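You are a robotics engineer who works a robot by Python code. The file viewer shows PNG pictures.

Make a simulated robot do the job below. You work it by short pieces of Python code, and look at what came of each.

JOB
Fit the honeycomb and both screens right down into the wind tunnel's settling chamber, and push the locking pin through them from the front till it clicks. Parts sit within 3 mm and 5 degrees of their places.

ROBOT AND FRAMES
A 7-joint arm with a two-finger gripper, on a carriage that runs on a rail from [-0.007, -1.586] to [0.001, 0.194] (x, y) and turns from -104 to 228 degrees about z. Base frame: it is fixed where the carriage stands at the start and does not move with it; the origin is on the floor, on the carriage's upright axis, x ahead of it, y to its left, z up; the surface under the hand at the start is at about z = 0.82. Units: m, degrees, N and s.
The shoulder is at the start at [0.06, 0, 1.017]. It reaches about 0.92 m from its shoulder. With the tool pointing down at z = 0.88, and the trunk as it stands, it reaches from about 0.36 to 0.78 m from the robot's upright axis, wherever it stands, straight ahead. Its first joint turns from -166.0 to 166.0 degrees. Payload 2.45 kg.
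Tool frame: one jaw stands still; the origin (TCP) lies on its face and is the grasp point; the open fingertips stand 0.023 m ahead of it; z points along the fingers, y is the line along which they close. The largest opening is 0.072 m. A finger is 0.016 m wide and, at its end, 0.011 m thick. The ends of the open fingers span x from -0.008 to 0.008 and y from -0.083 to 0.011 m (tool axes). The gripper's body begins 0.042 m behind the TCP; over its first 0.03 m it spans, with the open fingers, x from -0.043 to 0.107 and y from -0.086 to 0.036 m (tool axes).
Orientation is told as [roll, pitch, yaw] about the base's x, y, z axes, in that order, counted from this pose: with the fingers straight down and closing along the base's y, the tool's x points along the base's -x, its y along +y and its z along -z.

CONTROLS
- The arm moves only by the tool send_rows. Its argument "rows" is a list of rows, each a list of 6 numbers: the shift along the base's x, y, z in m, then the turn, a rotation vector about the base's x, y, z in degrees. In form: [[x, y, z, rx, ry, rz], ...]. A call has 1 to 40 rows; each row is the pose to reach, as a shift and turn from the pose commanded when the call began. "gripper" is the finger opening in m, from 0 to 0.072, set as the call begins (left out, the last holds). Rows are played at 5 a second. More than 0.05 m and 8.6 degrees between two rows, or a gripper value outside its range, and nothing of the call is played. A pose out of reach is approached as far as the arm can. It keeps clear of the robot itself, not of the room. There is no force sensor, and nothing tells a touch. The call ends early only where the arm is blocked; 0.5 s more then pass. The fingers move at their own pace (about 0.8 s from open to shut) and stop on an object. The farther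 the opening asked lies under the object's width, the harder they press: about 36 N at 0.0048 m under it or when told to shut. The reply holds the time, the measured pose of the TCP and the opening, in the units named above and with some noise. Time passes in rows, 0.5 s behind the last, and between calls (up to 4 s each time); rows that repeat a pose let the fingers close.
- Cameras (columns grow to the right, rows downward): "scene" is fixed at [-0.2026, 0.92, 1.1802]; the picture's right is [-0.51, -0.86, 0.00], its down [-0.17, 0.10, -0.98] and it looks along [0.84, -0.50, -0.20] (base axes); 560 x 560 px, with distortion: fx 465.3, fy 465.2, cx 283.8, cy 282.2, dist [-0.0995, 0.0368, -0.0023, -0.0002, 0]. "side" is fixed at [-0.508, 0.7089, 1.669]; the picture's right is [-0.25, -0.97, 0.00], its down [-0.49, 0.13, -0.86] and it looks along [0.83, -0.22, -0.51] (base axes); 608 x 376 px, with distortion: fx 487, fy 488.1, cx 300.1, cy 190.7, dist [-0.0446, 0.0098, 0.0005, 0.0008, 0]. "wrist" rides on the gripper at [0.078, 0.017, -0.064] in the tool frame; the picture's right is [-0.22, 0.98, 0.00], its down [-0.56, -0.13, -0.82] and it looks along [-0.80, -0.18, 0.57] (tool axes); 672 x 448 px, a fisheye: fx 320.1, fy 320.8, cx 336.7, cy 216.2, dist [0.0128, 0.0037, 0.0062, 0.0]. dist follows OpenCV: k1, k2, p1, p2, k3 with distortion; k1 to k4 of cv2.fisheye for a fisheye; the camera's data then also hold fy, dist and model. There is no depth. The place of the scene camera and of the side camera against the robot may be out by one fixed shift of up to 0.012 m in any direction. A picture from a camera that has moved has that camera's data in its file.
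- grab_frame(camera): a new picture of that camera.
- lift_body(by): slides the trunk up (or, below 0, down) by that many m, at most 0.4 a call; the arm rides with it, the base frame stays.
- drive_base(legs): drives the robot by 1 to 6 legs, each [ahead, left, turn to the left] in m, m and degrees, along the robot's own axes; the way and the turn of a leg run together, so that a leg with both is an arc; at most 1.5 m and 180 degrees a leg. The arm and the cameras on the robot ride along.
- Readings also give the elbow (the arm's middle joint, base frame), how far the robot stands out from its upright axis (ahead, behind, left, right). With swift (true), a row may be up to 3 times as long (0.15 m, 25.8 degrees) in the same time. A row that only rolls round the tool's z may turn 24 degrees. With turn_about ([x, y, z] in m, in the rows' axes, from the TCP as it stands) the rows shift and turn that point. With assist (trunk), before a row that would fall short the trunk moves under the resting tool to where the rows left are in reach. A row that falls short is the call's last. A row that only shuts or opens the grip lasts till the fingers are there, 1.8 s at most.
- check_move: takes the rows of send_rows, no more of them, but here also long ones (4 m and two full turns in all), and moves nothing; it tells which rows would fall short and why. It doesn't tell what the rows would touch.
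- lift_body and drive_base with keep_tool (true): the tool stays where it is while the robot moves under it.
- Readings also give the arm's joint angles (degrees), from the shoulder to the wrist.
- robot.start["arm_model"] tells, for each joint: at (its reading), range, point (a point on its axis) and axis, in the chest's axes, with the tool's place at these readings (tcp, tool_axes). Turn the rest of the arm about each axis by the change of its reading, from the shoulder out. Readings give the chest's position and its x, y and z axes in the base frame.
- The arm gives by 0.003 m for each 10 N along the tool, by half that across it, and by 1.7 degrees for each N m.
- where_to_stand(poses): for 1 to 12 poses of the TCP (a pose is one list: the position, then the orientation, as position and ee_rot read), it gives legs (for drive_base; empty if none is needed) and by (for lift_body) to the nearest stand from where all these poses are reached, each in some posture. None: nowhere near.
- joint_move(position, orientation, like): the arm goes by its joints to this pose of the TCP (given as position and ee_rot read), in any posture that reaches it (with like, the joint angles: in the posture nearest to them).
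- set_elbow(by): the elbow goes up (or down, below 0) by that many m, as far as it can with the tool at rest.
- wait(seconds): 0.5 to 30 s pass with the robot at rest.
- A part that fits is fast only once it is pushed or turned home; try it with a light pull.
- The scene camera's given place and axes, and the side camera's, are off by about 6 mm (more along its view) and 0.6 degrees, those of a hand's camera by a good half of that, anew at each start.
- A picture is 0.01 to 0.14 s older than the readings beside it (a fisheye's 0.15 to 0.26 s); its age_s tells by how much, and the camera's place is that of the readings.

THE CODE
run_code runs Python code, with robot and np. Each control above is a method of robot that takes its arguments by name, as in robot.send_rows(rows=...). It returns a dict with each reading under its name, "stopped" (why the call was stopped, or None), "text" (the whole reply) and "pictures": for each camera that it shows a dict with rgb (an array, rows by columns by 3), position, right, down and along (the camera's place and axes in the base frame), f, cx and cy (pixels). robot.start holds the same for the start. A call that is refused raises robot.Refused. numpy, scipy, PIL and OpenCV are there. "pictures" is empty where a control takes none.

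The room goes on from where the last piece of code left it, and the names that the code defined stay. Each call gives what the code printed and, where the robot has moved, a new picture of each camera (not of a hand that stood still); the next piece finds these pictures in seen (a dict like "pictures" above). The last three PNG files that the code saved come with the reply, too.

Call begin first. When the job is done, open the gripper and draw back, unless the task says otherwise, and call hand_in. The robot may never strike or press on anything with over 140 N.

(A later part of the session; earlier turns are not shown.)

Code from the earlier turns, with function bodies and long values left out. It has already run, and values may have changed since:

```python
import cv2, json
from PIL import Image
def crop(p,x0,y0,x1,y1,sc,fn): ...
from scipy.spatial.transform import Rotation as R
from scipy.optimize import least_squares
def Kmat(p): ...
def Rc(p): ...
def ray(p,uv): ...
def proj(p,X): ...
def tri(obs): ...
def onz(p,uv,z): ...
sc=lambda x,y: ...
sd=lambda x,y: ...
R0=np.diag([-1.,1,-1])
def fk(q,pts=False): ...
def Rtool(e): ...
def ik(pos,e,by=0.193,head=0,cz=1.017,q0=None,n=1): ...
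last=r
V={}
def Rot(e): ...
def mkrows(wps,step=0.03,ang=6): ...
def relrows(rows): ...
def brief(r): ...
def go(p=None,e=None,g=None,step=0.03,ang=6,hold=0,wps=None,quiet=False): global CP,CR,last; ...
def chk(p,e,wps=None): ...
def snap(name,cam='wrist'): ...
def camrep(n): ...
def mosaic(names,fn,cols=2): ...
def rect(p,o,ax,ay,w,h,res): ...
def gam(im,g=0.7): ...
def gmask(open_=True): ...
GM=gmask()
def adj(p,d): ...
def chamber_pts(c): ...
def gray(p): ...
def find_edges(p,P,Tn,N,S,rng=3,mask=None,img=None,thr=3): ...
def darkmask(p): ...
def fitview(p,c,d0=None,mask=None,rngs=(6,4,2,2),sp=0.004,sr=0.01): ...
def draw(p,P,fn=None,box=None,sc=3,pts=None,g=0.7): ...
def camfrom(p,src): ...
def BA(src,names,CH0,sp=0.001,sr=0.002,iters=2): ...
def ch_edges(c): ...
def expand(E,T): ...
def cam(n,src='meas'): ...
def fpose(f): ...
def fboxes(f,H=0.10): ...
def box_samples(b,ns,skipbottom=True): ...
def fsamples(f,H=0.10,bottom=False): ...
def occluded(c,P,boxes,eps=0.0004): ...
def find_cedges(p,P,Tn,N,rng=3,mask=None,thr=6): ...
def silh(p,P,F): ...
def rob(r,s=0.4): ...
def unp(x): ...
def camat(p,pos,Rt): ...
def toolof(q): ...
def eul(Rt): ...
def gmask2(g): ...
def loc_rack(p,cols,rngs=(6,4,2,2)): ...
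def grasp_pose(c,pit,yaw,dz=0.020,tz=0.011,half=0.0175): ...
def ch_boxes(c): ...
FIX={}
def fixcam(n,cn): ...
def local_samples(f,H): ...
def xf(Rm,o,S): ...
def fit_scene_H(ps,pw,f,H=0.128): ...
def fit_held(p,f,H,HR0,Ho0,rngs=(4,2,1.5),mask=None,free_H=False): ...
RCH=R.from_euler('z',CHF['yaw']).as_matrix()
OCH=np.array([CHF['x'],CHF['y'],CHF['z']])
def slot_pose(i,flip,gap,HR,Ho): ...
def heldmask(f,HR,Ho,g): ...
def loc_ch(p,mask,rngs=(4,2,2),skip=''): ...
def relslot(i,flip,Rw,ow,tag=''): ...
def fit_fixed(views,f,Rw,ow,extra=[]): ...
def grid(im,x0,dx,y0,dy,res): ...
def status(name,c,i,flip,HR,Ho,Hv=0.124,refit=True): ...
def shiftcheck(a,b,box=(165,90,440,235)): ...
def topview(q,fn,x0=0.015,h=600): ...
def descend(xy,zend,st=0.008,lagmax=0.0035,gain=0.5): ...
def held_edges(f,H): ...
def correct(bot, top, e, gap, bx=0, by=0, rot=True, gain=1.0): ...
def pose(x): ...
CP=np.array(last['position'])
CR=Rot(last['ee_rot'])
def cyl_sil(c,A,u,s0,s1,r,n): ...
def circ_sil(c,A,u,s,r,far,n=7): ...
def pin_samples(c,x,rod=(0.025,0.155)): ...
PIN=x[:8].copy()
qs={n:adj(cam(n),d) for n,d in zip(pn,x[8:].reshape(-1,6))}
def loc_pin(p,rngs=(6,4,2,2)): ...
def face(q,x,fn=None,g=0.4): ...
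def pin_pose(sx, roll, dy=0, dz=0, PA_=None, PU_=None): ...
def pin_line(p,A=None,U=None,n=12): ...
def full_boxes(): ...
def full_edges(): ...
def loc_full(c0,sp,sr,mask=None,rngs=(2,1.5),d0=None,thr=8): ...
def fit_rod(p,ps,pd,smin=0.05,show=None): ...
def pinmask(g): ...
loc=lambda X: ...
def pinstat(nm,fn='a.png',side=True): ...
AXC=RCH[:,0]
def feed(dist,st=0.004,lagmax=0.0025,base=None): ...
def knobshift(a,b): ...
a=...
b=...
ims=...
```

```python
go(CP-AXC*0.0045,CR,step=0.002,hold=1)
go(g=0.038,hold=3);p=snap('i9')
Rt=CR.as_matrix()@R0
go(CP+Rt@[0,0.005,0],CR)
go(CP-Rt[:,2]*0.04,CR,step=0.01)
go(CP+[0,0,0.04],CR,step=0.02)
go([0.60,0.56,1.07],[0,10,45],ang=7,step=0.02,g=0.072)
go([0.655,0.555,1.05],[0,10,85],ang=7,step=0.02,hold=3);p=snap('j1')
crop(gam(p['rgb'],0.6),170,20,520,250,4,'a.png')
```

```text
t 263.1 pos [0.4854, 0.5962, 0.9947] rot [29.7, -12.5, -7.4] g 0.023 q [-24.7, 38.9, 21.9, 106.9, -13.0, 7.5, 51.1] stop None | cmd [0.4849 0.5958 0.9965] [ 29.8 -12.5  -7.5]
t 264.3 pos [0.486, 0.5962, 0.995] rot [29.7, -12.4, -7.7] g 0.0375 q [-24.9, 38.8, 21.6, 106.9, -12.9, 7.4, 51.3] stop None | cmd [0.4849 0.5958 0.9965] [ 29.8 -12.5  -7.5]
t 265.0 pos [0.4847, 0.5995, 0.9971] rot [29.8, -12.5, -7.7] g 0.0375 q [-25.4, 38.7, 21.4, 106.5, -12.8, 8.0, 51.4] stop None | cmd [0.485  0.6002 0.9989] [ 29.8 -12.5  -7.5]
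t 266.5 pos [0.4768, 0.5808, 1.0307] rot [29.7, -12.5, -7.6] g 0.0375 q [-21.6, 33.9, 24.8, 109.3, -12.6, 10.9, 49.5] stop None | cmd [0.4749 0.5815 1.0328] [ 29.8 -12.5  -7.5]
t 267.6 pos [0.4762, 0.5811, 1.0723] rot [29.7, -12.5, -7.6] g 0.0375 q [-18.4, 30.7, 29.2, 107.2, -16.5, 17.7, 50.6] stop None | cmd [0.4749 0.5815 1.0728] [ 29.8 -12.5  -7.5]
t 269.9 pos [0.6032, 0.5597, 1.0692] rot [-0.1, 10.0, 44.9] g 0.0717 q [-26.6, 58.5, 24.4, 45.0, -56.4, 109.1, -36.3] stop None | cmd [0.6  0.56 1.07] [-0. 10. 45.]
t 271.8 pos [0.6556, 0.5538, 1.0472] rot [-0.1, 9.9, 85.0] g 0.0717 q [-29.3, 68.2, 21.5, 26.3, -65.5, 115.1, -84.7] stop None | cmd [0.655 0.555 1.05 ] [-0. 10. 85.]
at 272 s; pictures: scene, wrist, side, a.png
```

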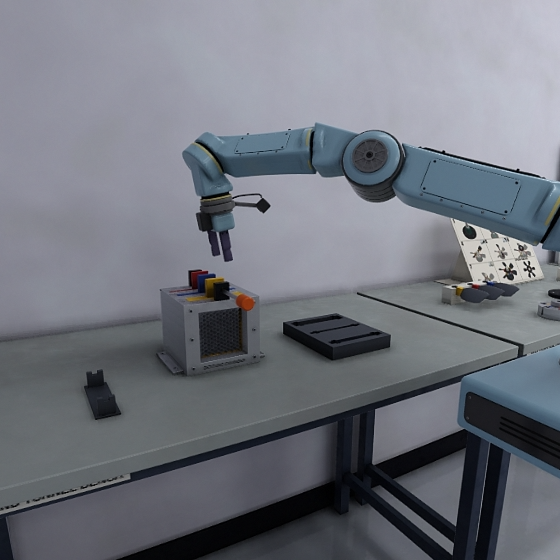

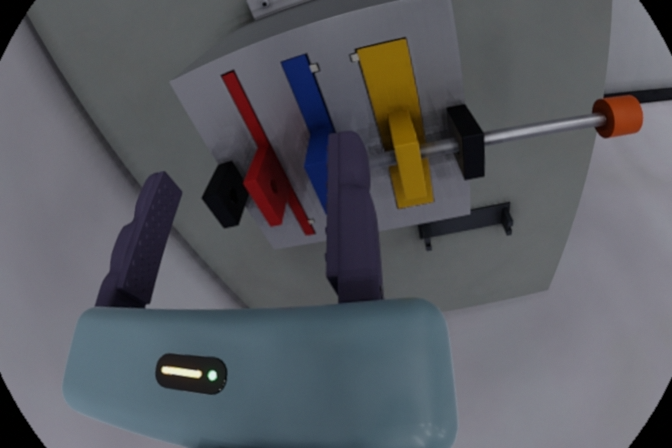

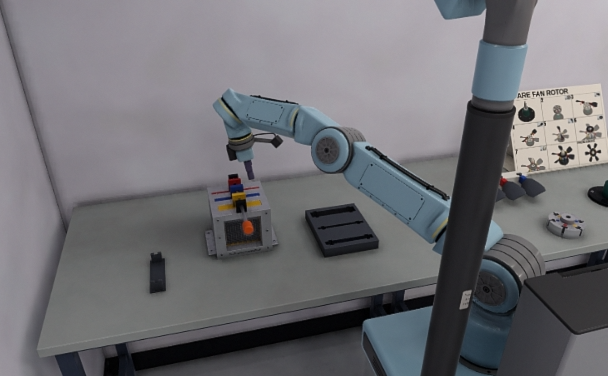

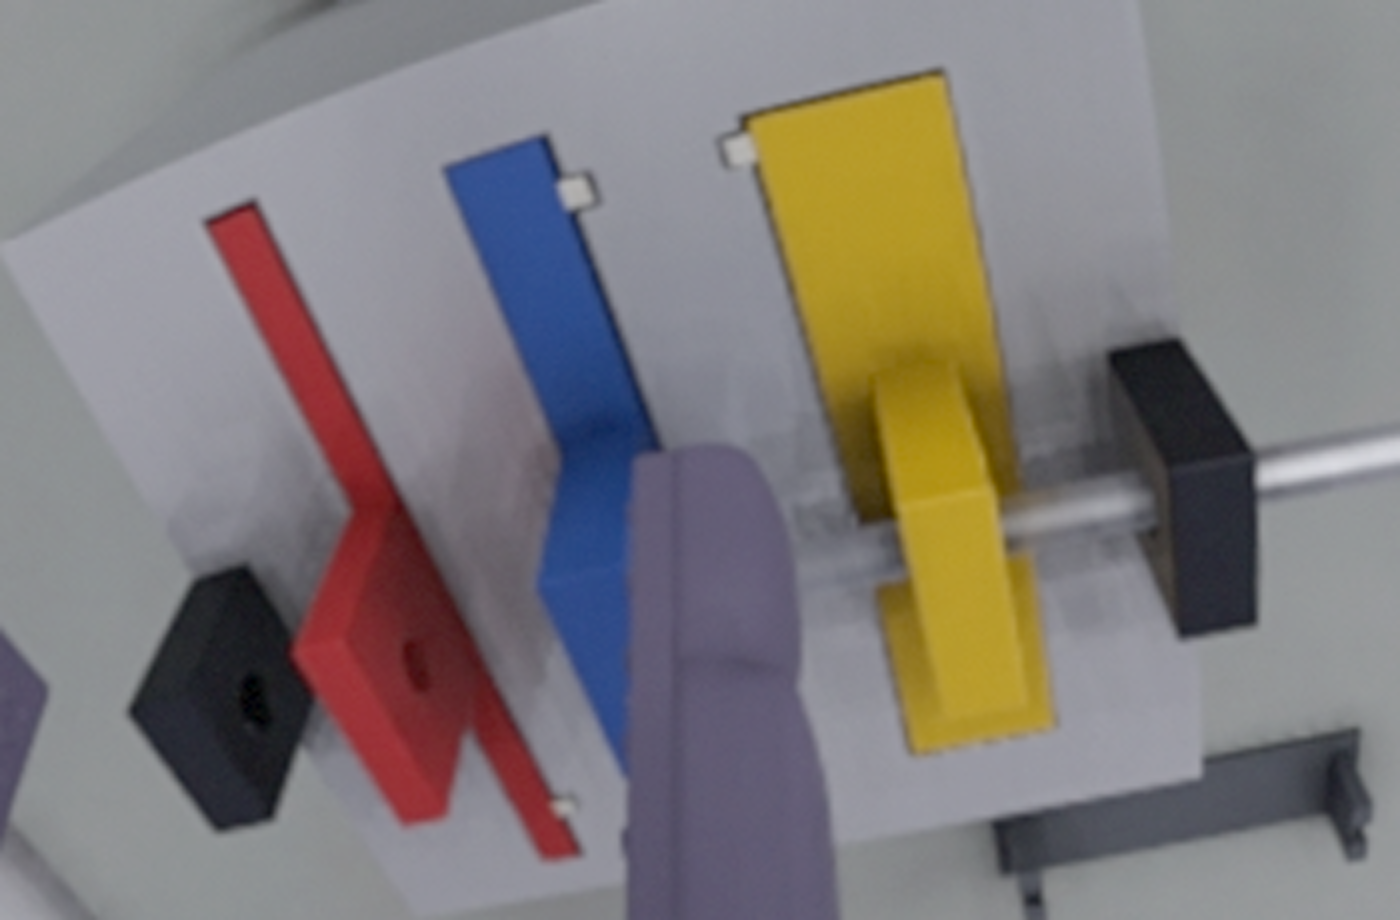

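```python
go([0.63,0.525,1.04],[0,5,90],ang=7,step=0.02,hold=3);p=snap('j2')
go([0.635,0.58,1.05],[0,10,60],ang=7,step=0.02,hold=3);p=snap('j3')
go([0.655,0.57,1.05],[0,0,0],ang=7,step=0.02,hold=3);p=snap('j4')
mosaic(['j2','j3','j4'],'a.png')
```

```text
t 273.1 pos [0.6304, 0.5252, 1.0371] rot [-0.2, 5.2, 89.8] g 0.0717 q [-18.4, 57.3, 32.6, 56.4, -59.4, 91.6, -69.7] stop None | cmd [0.63  0.525 1.04 ] [ 0.  5. 90.]
t 275.1 pos [0.634, 0.5793, 1.0485] rot [-0.2, 9.9, 59.9] g 0.0717 q [-33.4, 73.1, 18.7, 14.2, -68.0, 128.6, -69.0] stop None | cmd [0.635 0.58  1.05 ] [ 0. 10. 60.]
t 277.6 pos [0.6566, 0.5702, 1.0491] rot [0.1, -0.2, 0.2] g 0.0717 q [-26.8, 63.9, 21.5, 35.6, -49.9, 99.2, 8.5] stop None | cmd [0.655 0.57  1.05 ] [ 0.  0. -0.]
at 278 s; pictures: scene, wrist, side, a.png
```

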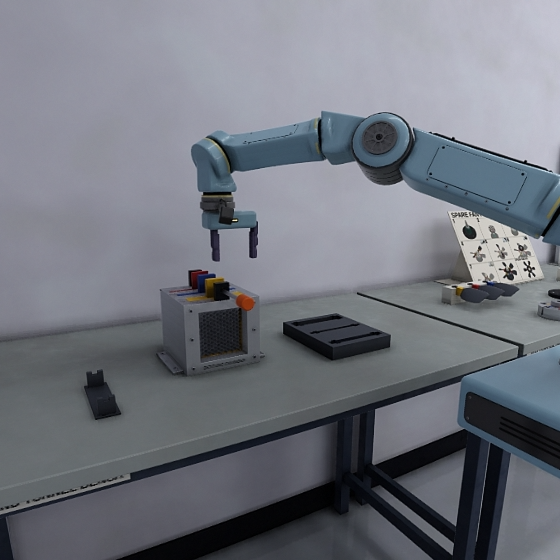

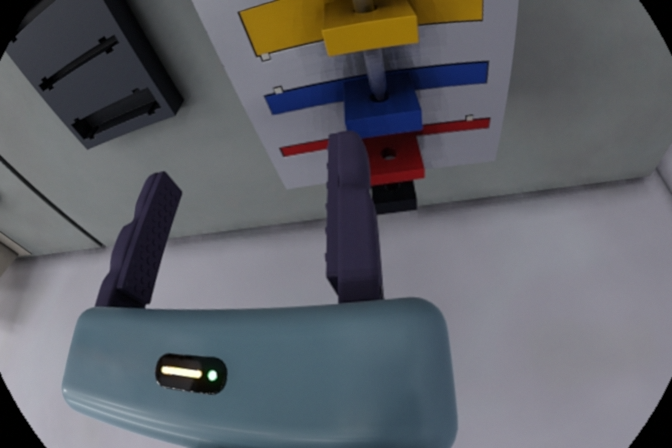

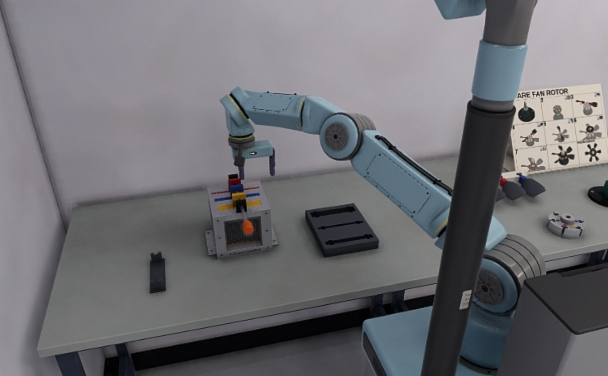

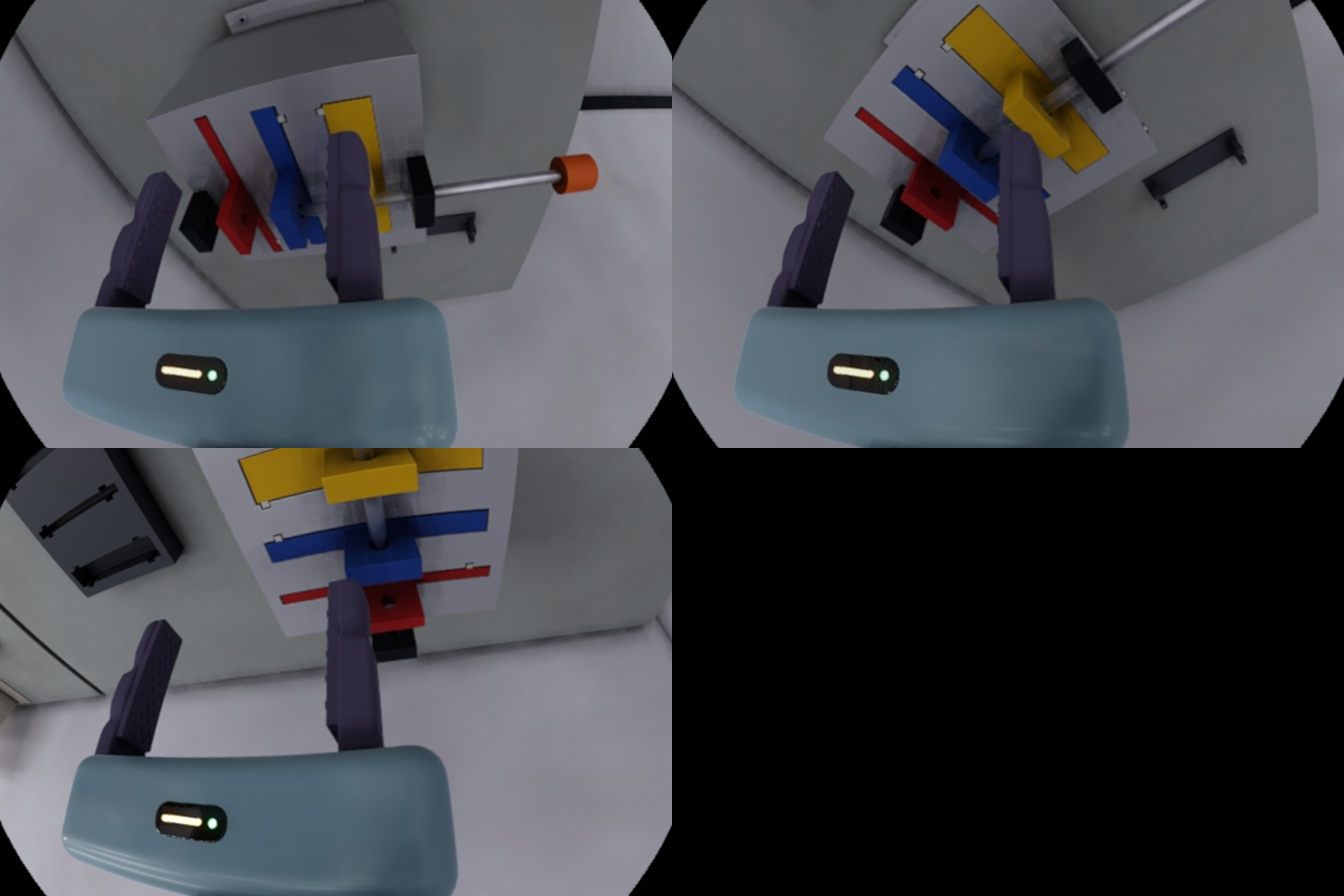

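```python
QJ={}
for n in ('j1','j2','j3','j4'):
    q,d,PP=loc_full(cam(V[n]),0.002,0.002,GM,rngs=(4,3,2,1.5),thr=5);QJ[n]=q;print(n,((toolof(q)[0]-V[n]['mp'])*1000).round(1),len(PP))
HO=OCH+RCH@[-0.079,0,0.02]
ims=[]
for n,box in (('j2',(270,175,340,245)),('j3',(280,112,350,182)),('j4',(343,55,413,125))):
    q=QJ[n];P=np.vstack([cyl_sil(q['position'],HO,AXC,0.045,0.078,0.004,12)[0]]+[HO+RCH@[0.078,0.0048*np.cos(a),0.0048*np.sin(a)] for a in np.linspace(0,6.28,20)])
    ims.append(draw(q,P,None,box,6.5,g=0.5))
Image.fromarray(np.hstack(ims)).save('a.png')
# fit the free pin
x=np.r_[HO-AXC*0.088,-0.0067,0,PIN[5:8]]
for rng in (5,3,2,2):
    ob={}
    for n,q in QJ.items():
        S=pin_samples(q['position'],x,(0.01,0.155));e,nn,ok=find_cedges(q,*S,rng,GM,thr=8);ok&=~occluded(q['position'],S[0],full_boxes(),eps=-0.002);ob[n]=(e,nn,ok)
    def fn(z):
        out=[]
        for n,q in QJ.items():
            P=pin_samples(q['position'],np.r_[z,PIN[5:8]],(0.01,0.155))[0];e,nn,ok=ob[n];out.append(rob(np.sum((proj(q,P[ok])-e[ok])*nn[ok],1),0.25*rng))
        return np.concatenate(out)
    x[:5]=least_squares(fn,x[:5],x_scale=0.001).x
u=np.array([1,x[3],x[4]]);print([ob[n][2].sum() for n in ob])
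for s_ in (0,0.088,0.125,0.166): print(s_,loc(x[:3]+u*s_))
PIN2=x.copy()
draw(QJ['j2'],pin_samples(QJ['j2']['position'],x,(0.01,0.155))[0],'b.png',(270,140,610,250),4,g=0.6);
```

```text
j1 [-0.3  0.5 -0.3] 168
j2 [-0.6  0.1  0.6] 151
j3 [ 0.4  0.3 -0.1] 165
j4 [-0.4 -0.7 -0.9] 128
[np.int64(38), np.int64(34), np.int64(6), np.int64(7)]
0 [-86.9  -0.2  -1.1]
0.088 [ 1.1 -0.2  5.1]
0.125 [38.1 -0.2  7.7]
0.166 [79.1 -0.2 10.6]
at 278 s; pictures: a.png, b.png
```

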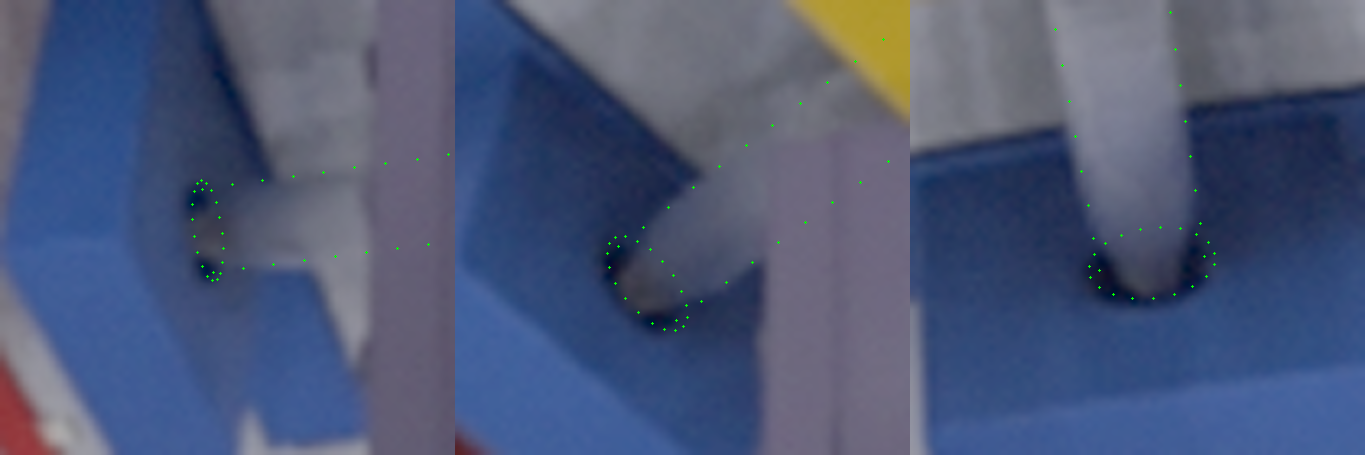

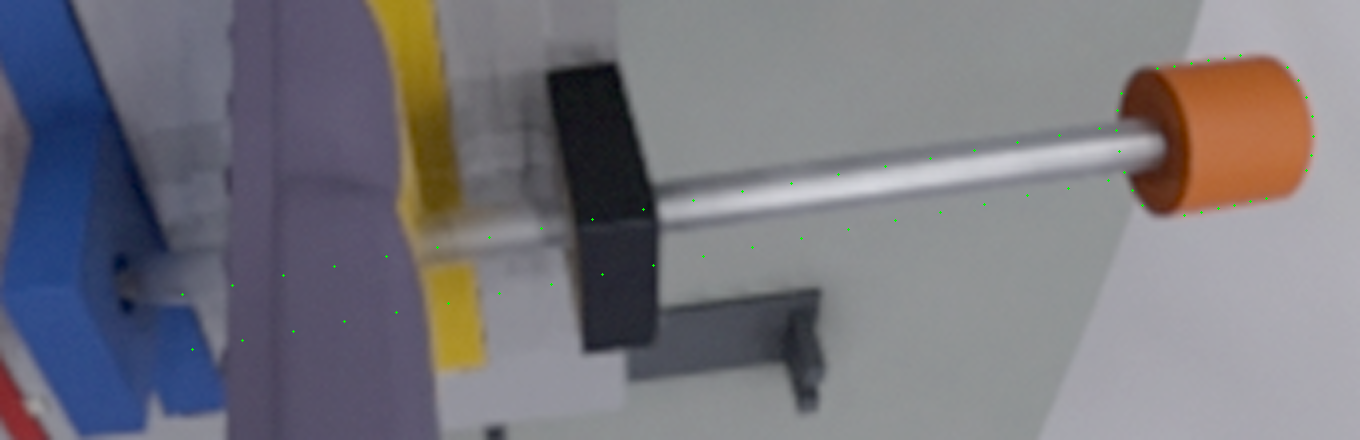

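```python
def knob_fit(views,x0):
    x=np.array(x0,float)
    def S_(q,z):
        A=z[:3];u=(HO+AXC*0.03)-A;u/=np.linalg.norm(u);c=q['position'];cs=(c-A)@u
        return [np.vstack(k) for k in zip(cyl_sil(c,A,u,-0.021,-0.003,0.012,8),circ_sil(c,A,u,0,0.012,cs>0,9),circ_sil(c,A,u,-0.026,0.0108,cs<-0.026,9))]
    for rng in (5,3,2):
        ob=[]
        for q,m in views:
            im=q['rgb'].astype(float);o=np.clip(im[...,0]-im[...,2],0,80)*2
            qq=dict(q,rgb=np.stack([o]*3,-1));ob.append(find_cedges(qq,*S_(q,x),rng,m,thr=15))
        r=least_squares(lambda z:np.concatenate([rob(np.sum((proj(q,S_(q,z)[0][ok])-e[ok])*nn[ok],1),0.25*rng) for (q,m),(e,nn,ok) in zip(views,ob)]),x,x_scale=0.001);x=r.x
    print('knob front',loc(x),[o[2].sum() for o in ob],np.median(np.abs(r.fun)).round(2));return x
sv=(adj(snap('s_j','scene'),FIX['scene2']),None);dv_=(adj(snap('d_j','side'),FIX['side2']),None)
KA=knob_fit([(QJ['j1'],GM),(QJ['j2'],GM)],HO-AXC*0.087)
knob_fit([sv,dv_],KA)
go([0.56,0.55,1.06],[0,15,0],step=0.02);go([0.49,0.55,1.055],[0,15,0],step=0.02,hold=3);p=snap('j5')
q,d,PP=loc_full(cam(p),0.002,0.002,GM,rngs=(4,3,2,1.5),thr=5);QJ['j5']=q;print(((toolof(q)[0]-p['mp'])*1000).round(1),len(PP))
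KA=knob_fit([(QJ['j1'],GM),(QJ['j2'],GM),(QJ['j5'],GM)],KA)
```

```text
knob front [-86.   -0.7  -1.3] [np.int64(31), np.int64(31)] 0.42
knob front [-85.2  -1.   -2. ] [np.int64(33), np.int64(34)] 0.31
t 279.0 pos [0.5615, 0.5491, 1.0598] rot [-0.2, 14.8, -0.2] g 0.0717 q [-21.9, 52.8, 25.8, 60.6, -41.1, 98.1, 13.1] stop None | cmd [0.56 0.55 1.06] [ 0. 15.  0.]
t 280.5 pos [0.4908, 0.5514, 1.0541] rot [-0.3, 14.8, -0.1] g 0.0717 q [-20.3, 45.2, 30.0, 79.3, -35.7, 84.5, 24.7] stop None | cmd [0.49  0.55  1.055] [ 0. 15.  0.]
[-1.1 -0.2  0. ] 130
knob front [-86.5  -1.1  -1. ] [np.int64(31), np.int64(31), np.int64(34)] 0.37
at 281 s; pictures: scene, wrist, side
```

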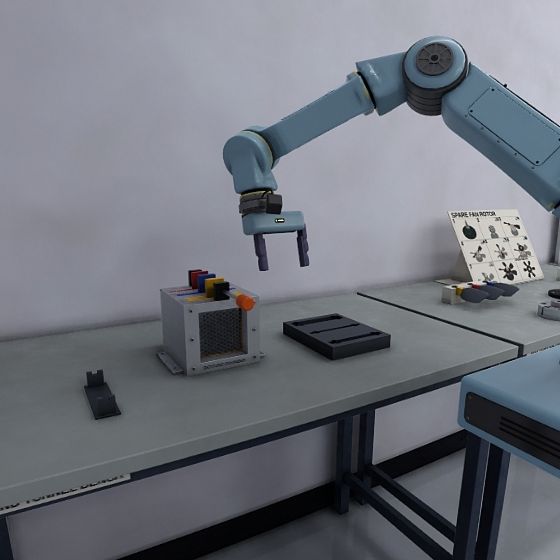

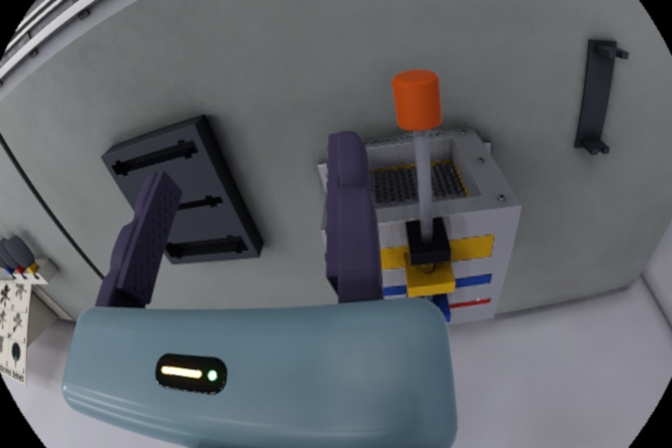

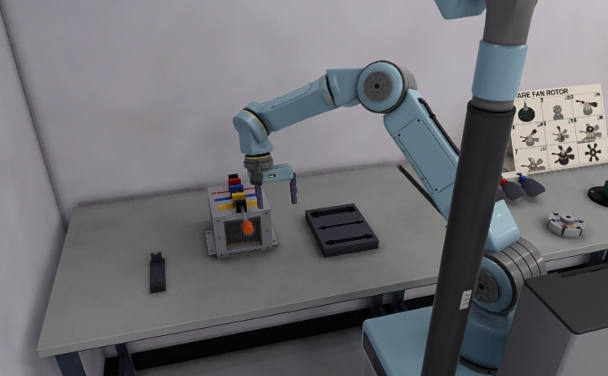

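```python
er=R.from_matrix(RCH)*Rot([0,-10,0]);Rp=er.as_matrix()@R0;CT=np.array([-0.008,0,0.023])
def push_pose(sx,dy=-0.001,dz=-0.0015): return HO+RCH@[sx,dy,dz]-Rp@CT
go([0.44,0.57,1.05],er,g=0.0,step=0.02)
go(push_pose(-0.130)+[0,0,0.04],er,step=0.02)
go(push_pose(-0.122),er,step=0.01,hold=3);p=snap('k1')
def tipstat(p):
    m=gmask2(0.0);im=p['rgb'].astype(float);m|=cv2.dilate(((im[...,0]>1.6*im[...,2]+15)&(im[...,0]>1.6*im[...,1])).astype(np.uint8),np.ones((9,9),np.uint8))
    q,d,PP=loc_full(cam(p),0.002,0.002,m,rngs=(3,2,1.5),thr=4);pos,Rt=toolof(q)
    print('vis-meas',((pos-p['mp'])*1000).round(1),len(PP),'finger edge',loc(pos+Rt@CT));return q
q=tipstat(p)
crop(gam(snap('t','scene')['rgb']),190,250,300,330,10,'a.png')
```

```text
t 282.0 pos [0.4408, 0.5691, 1.0513] rot [0.1, -10.0, -0.4] g 0.0 q [-31.8, 33.3, 22.6, 99.5, -42.3, 53.9, 55.4] stop None | cmd [0.44 0.57 1.05] [ -0.  -10.   -0.4]
t 282.8 pos [0.4469, 0.5924, 1.0402] rot [0.0, -9.9, -0.4] g 0.0 q [-34.1, 36.7, 21.8, 95.3, -43.2, 55.3, 55.8] stop None | cmd [0.4467 0.5916 1.0395] [ -0.  -10.   -0.4]
t 284.4 pos [0.4551, 0.591, 0.9997] rot [0.1, -9.9, -0.4] g 0.0 q [-34.7, 40.5, 20.0, 96.1, -43.9, 49.8, 58.9] stop None | cmd [0.4547 0.5915 0.9995] [ -0.  -10.   -0.4]
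vis-meas [-0.   0.8 -0.9] 108 finger edge [-121.7   -0.7   -2.2]
at 284 s; pictures: scene, wrist, side, a.png
```

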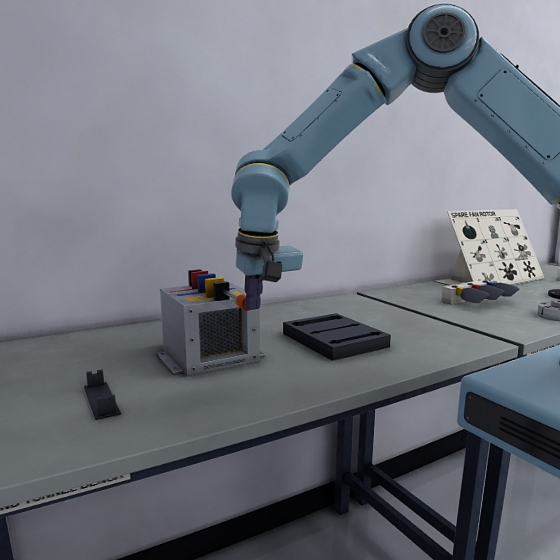

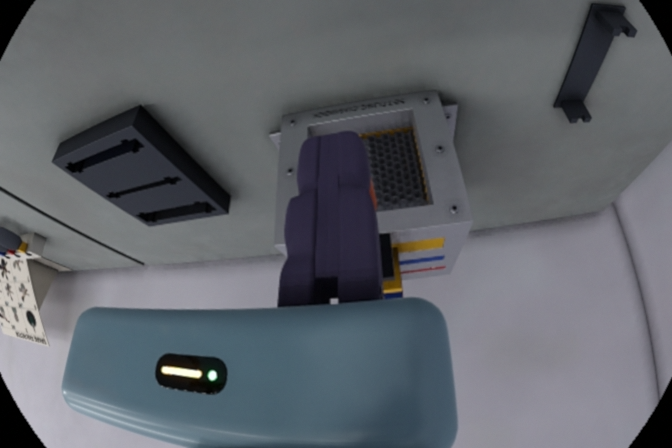

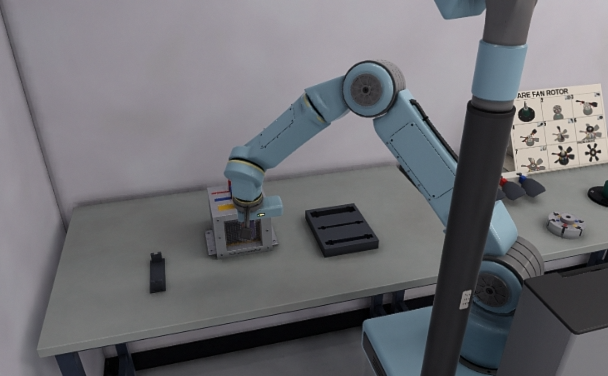

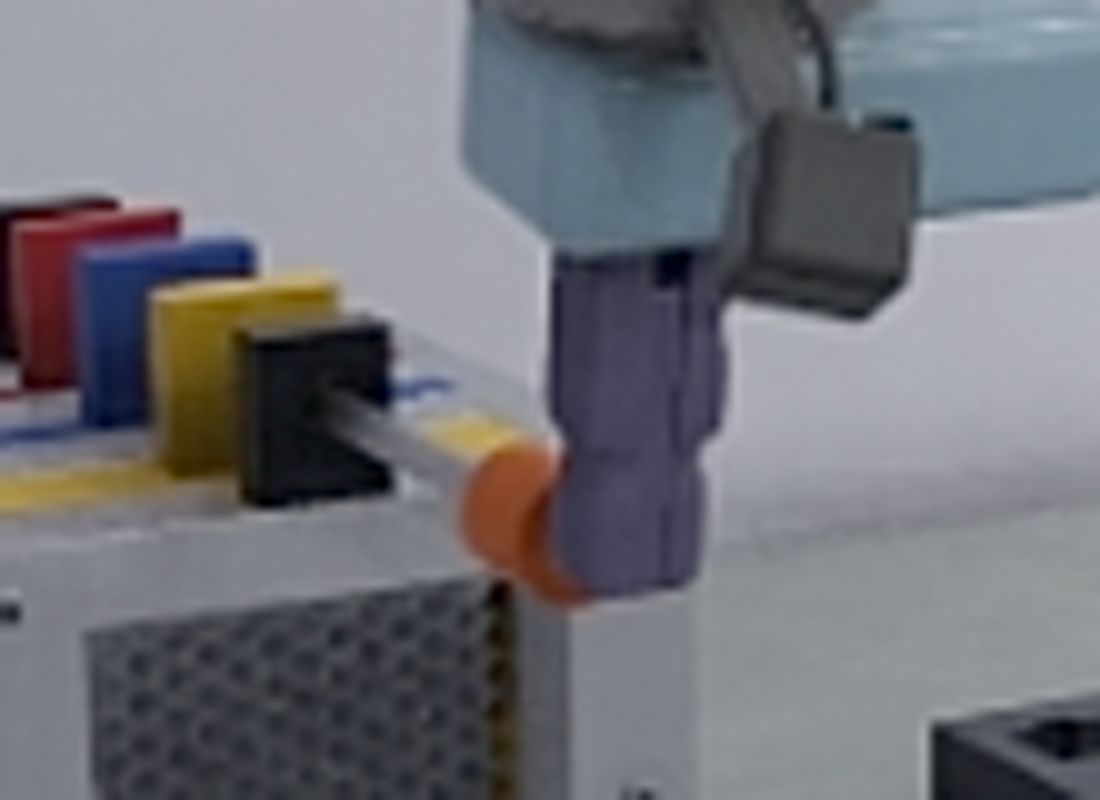

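```python
def push(dist,st=0.004,lagmax=0.003,base=0.0005):
    for i in range(int(round(dist/st))):
        go(CP+AXC*st,CR,step=0.002,quiet=True)
        m=np.array(last['position']);lag=base-(m-CP)[0];Rt=Rot(last['ee_rot']).as_matrix()@R0;l=loc(m+Rt@CT)
        print('finger',l,'pin tip',round(l[0]+26+166,1),'lag',round(lag*1000,1))
        if lag>lagmax or last['stopped']: print('STOP');return False
    return True
push(0.032)
q=tipstat(snap('k2'))
crop(gam(snap('t','scene')['rgb']),180,250,290,330,10,'a.png')
```

```text
finger [-117.2   -1.9   -3. ] pin tip 74.8 lag -0.3
finger [-112.3   -1.9   -2.3] pin tip 79.7 lag -1.2
finger [-111.6   -0.8   -2.9] pin tip 80.4 lag 1.9
finger [-108.     0.1   -3.4] pin tip 84.0 lag 2.3
finger [-104.7   -0.2   -2.4] pin tip 87.3 lag 3.0
STOP
vis-meas [-1.6 -0.3 -0.4] 117 finger edge [-106.3   -0.5   -2.8]
at 289 s; pictures: scene, wrist, side, a.png
```

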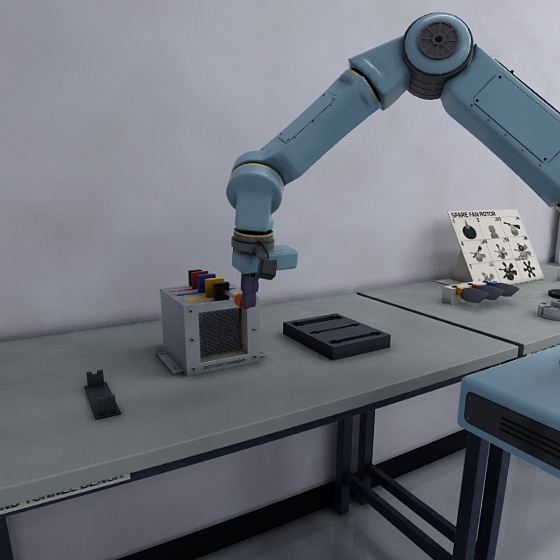

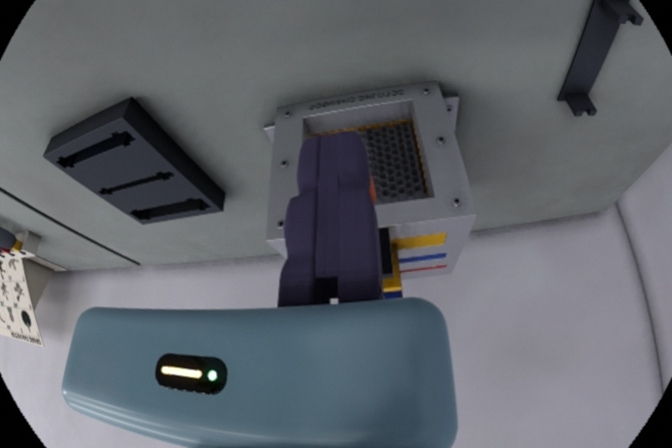

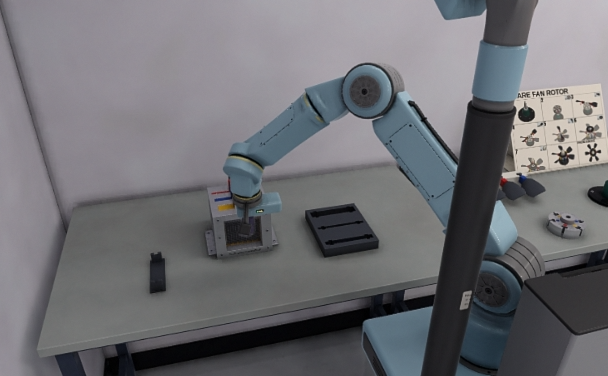

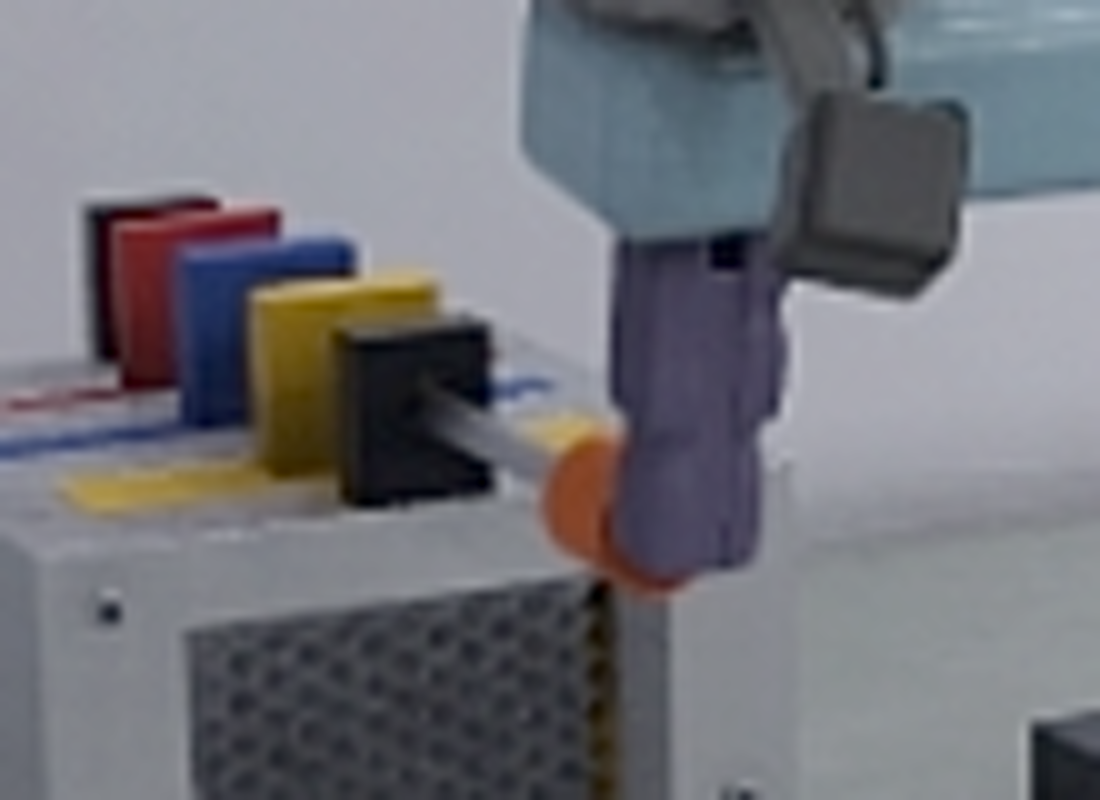

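```python
go(CP-AXC*0.010,CR,step=0.004,hold=1);q=tipstat(snap('k3'))
push(0.028,lagmax=0.004)
q=tipstat(snap('k4'))
crop(gam(snap('t','scene')['rgb']),180,250,290,330,10,'a.png')
```

```text
t 289.8 pos [0.4671, 0.5916, 0.9996] rot [-0.1, -9.9, -0.4] g 0.0 q [-33.5, 41.4, 20.9, 94.5, -44.8, 50.9, 58.0] stop None | cmd [0.4647 0.5914 0.9995] [ -0.  -10.   -0.4]
vis-meas [ 0.2 -0.5 -1.2] 109 finger edge [-109.4   -1.3   -2.6]
finger [-107.     0.2   -2.6] pin tip 85.0 lag -0.5
finger [-103.8   -0.6   -2.3] pin tip 88.2 lag 0.2
finger [-102.4   -1.1   -1.3] pin tip 89.6 lag 2.6
finger [-99.3   1.   -2. ] pin tip 92.7 lag 3.5
finger [-95.9   0.4  -3.1] pin tip 96.1 lag 4.1
STOP
vis-meas [-0.8  0.6  0.6] 108 finger edge [-96.7   1.   -2.5]
at 294 s; pictures: scene, wrist, side, a.png
```

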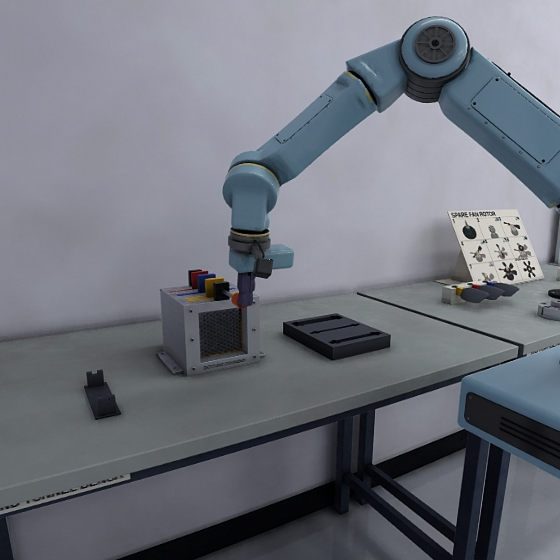

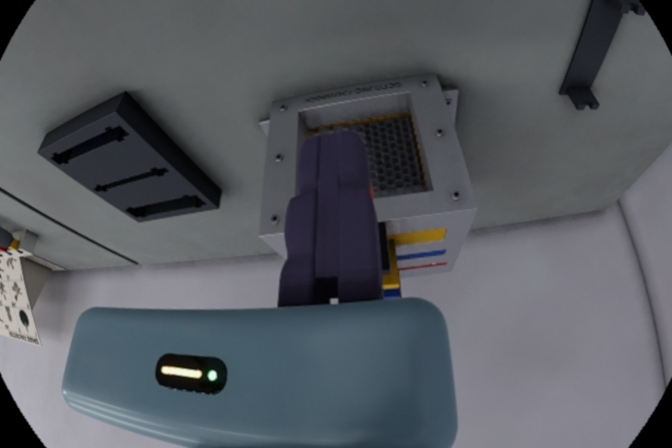

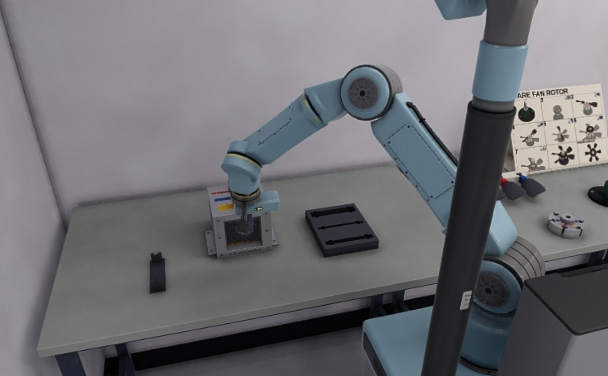

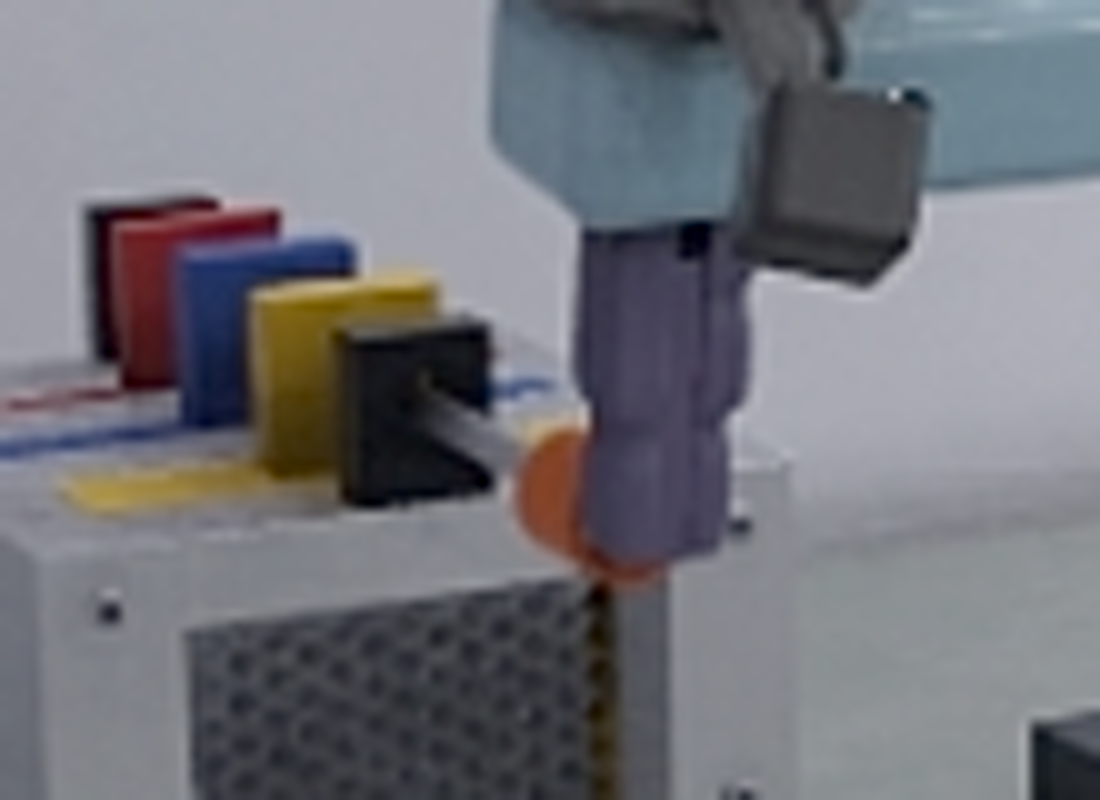

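```python
def push2(dist,st=0.003,lagmax=0.0045,base=0.0005,comp=0.55):
    global CP
    p0=CP.copy();lagf=0
    for i in range(1,int(round(dist/st))+1):
        go(p0+AXC*st*i+[0,-comp*max(0,lagf),0],CR,step=0.002,quiet=True)
        m=np.array(last['position']);lag=base-(m-CP)[0];Rt=Rot(last['ee_rot']).as_matrix()@R0;l=loc(m+Rt@CT);lagf=0.5*lagf+0.5*lag
        print('finger',l,'pin tip',round(l[0]+26+166,1),'lag',round(lag*1000,1),'pitch',last['ee_rot'][1])
        if lag>lagmax or last['stopped']: print('STOP');return False
    return True
go(push_pose(-0.103,dy=-0.0005,dz=-0.0003),er,step=0.004,hold=1);q=tipstat(snap('k5'))
push2(0.027)
q=tipstat(snap('k6'))
crop(gam(snap('t','scene')['rgb']),180,250,290,330,10,'a.png')
```

```text
t 295.3 pos [0.4746, 0.5921, 0.9996] rot [0.0, -9.8, -0.4] g 0.0 q [-33.2, 42.1, 20.6, 92.9, -44.6, 51.7, 56.5] stop None | cmd [0.4737 0.5919 1.0007] [ -0.  -10.   -0.4]
vis-meas [ 1.2 -0.2 -0.7] 116 finger edge [-101.    -0.5   -2.1]
finger [-98.2  -1.8  -0.9] pin tip 93.8 lag -1.3 pitch -9.9
finger [-95.5  -0.6  -1.8] pin tip 96.5 lag -1.1 pitch -9.9
finger [-96.2   1.6  -1.1] pin tip 95.8 lag 2.5 pitch -9.5
finger [-95.2   0.3  -2. ] pin tip 96.8 lag 4.4 pitch -9.2
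finger [-91.7  -0.3  -0.8] pin tip 100.3 lag 3.9 pitch -9.2
finger [-88.9  -0.9  -1.3] pin tip 103.1 lag 4.1 pitch -9.2
finger [-84.1  -0.8  -1.8] pin tip 107.9 lag 2.3 pitch -9.2
finger [-82.4  -1.   -1.6] pin tip 109.6 lag 3.6 pitch -9.2
finger [-80.   -1.2  -2.3] pin tip 112.0 lag 4.2 pitch -9.2
vis-meas [-0.8  1.2  1.1] 117 finger edge [-80.8   0.   -1.2]
at 302 s; pictures: scene, wrist, side, a.png
```

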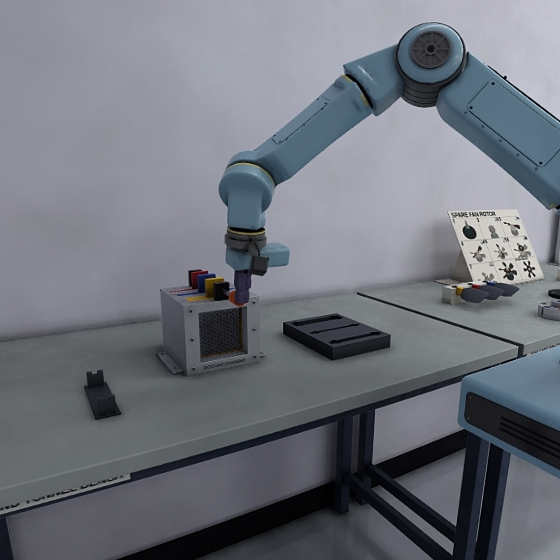

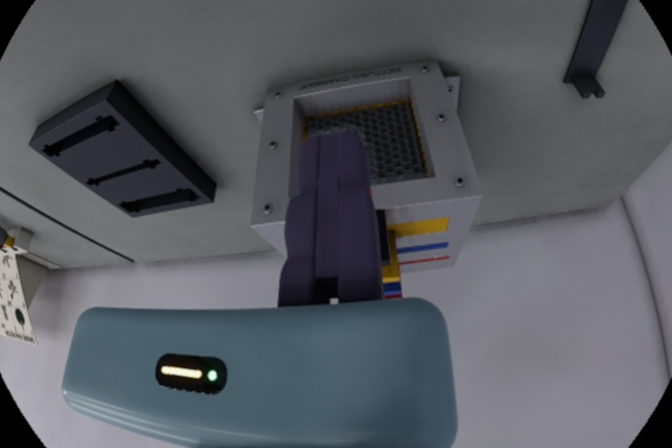

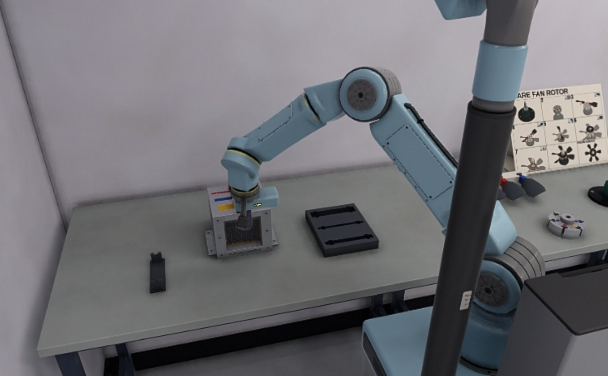

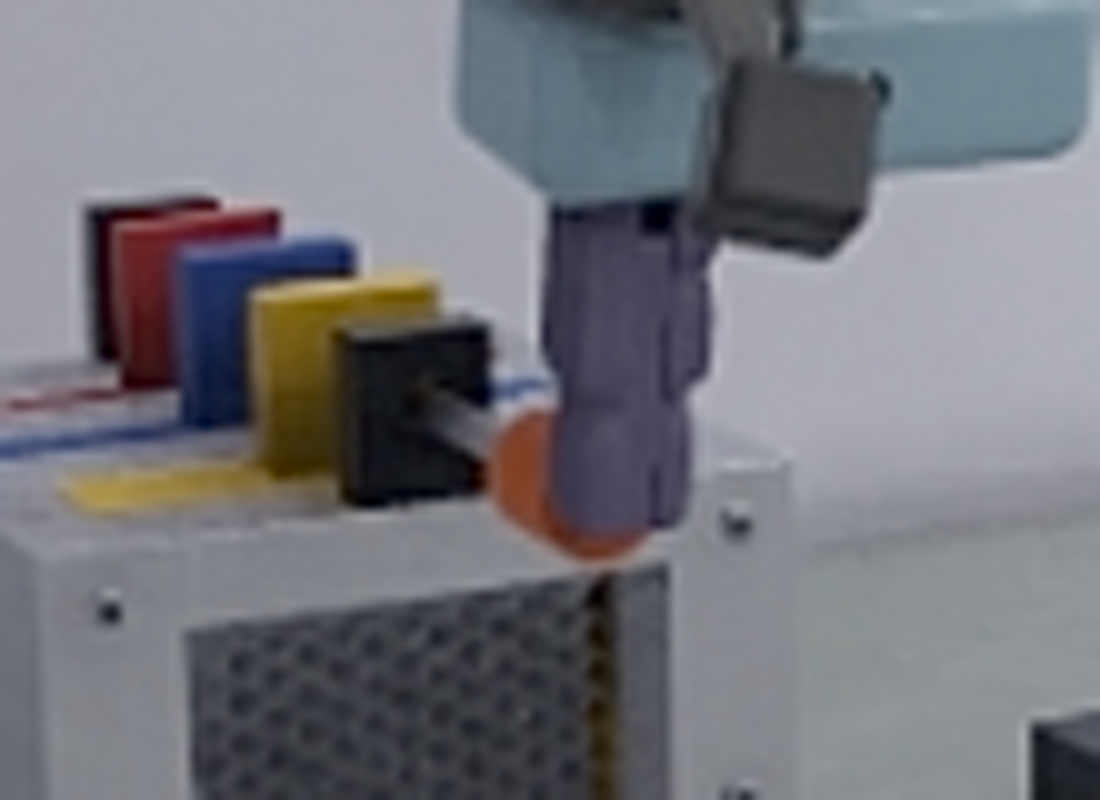

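```python
push2(0.045,st=0.003,lagmax=0.007,comp=0)
q=tipstat(snap('k7'))
crop(gam(snap('t','scene')['rgb']),180,240,290,320,10,'a.png')
```

```text
finger [-76.4  -0.3  -1.4] pin tip 115.6 lag 3.6 pitch -9.2
finger [-74.1  -0.7  -2.2] pin tip 117.9 lag 4.3 pitch -9.2
finger [-72.    0.4  -0.5] pin tip 120.0 lag 5.2 pitch -9.2
finger [-66.3  -0.1  -1. ] pin tip 125.7 lag 2.5 pitch -9.3
finger [-63.9  -0.4  -1.8] pin tip 128.1 lag 3.1 pitch -9.3
finger [-62.3  -0.3  -1.1] pin tip 129.7 lag 4.5 pitch -9.3
finger [-58.4   0.3  -0.9] pin tip 133.6 lag 3.6 pitch -9.3
finger [-56.5  -0.1  -0.6] pin tip 135.5 lag 4.7 pitch -9.2
finger [-51.2  -0.8  -1.3] pin tip 140.8 lag 2.4 pitch -9.3
finger [-49.4  -1.2  -3.2] pin tip 142.6 lag 3.6 pitch -9.3
finger [-47.6  -0.3   0.4] pin tip 144.4 lag 4.8 pitch -9.1
finger [-41.5  -1.7  -0.9] pin tip 150.5 lag 1.7 pitch -9.1
finger [-39.9  -0.4  -0.6] pin tip 152.1 lag 3.1 pitch -9.2
finger [-38.   -0.1  -0.2] pin tip 154.0 lag 4.2 pitch -9.2
finger [-35.    0.3  -0.1] pin tip 157.0 lag 4.2 pitch -9.2
vis-meas [ 0.3 -0.2 -0.5] 122 finger edge [-34.7   0.1  -0.7]
at 313 s; pictures: scene, wrist, side, a.png
```

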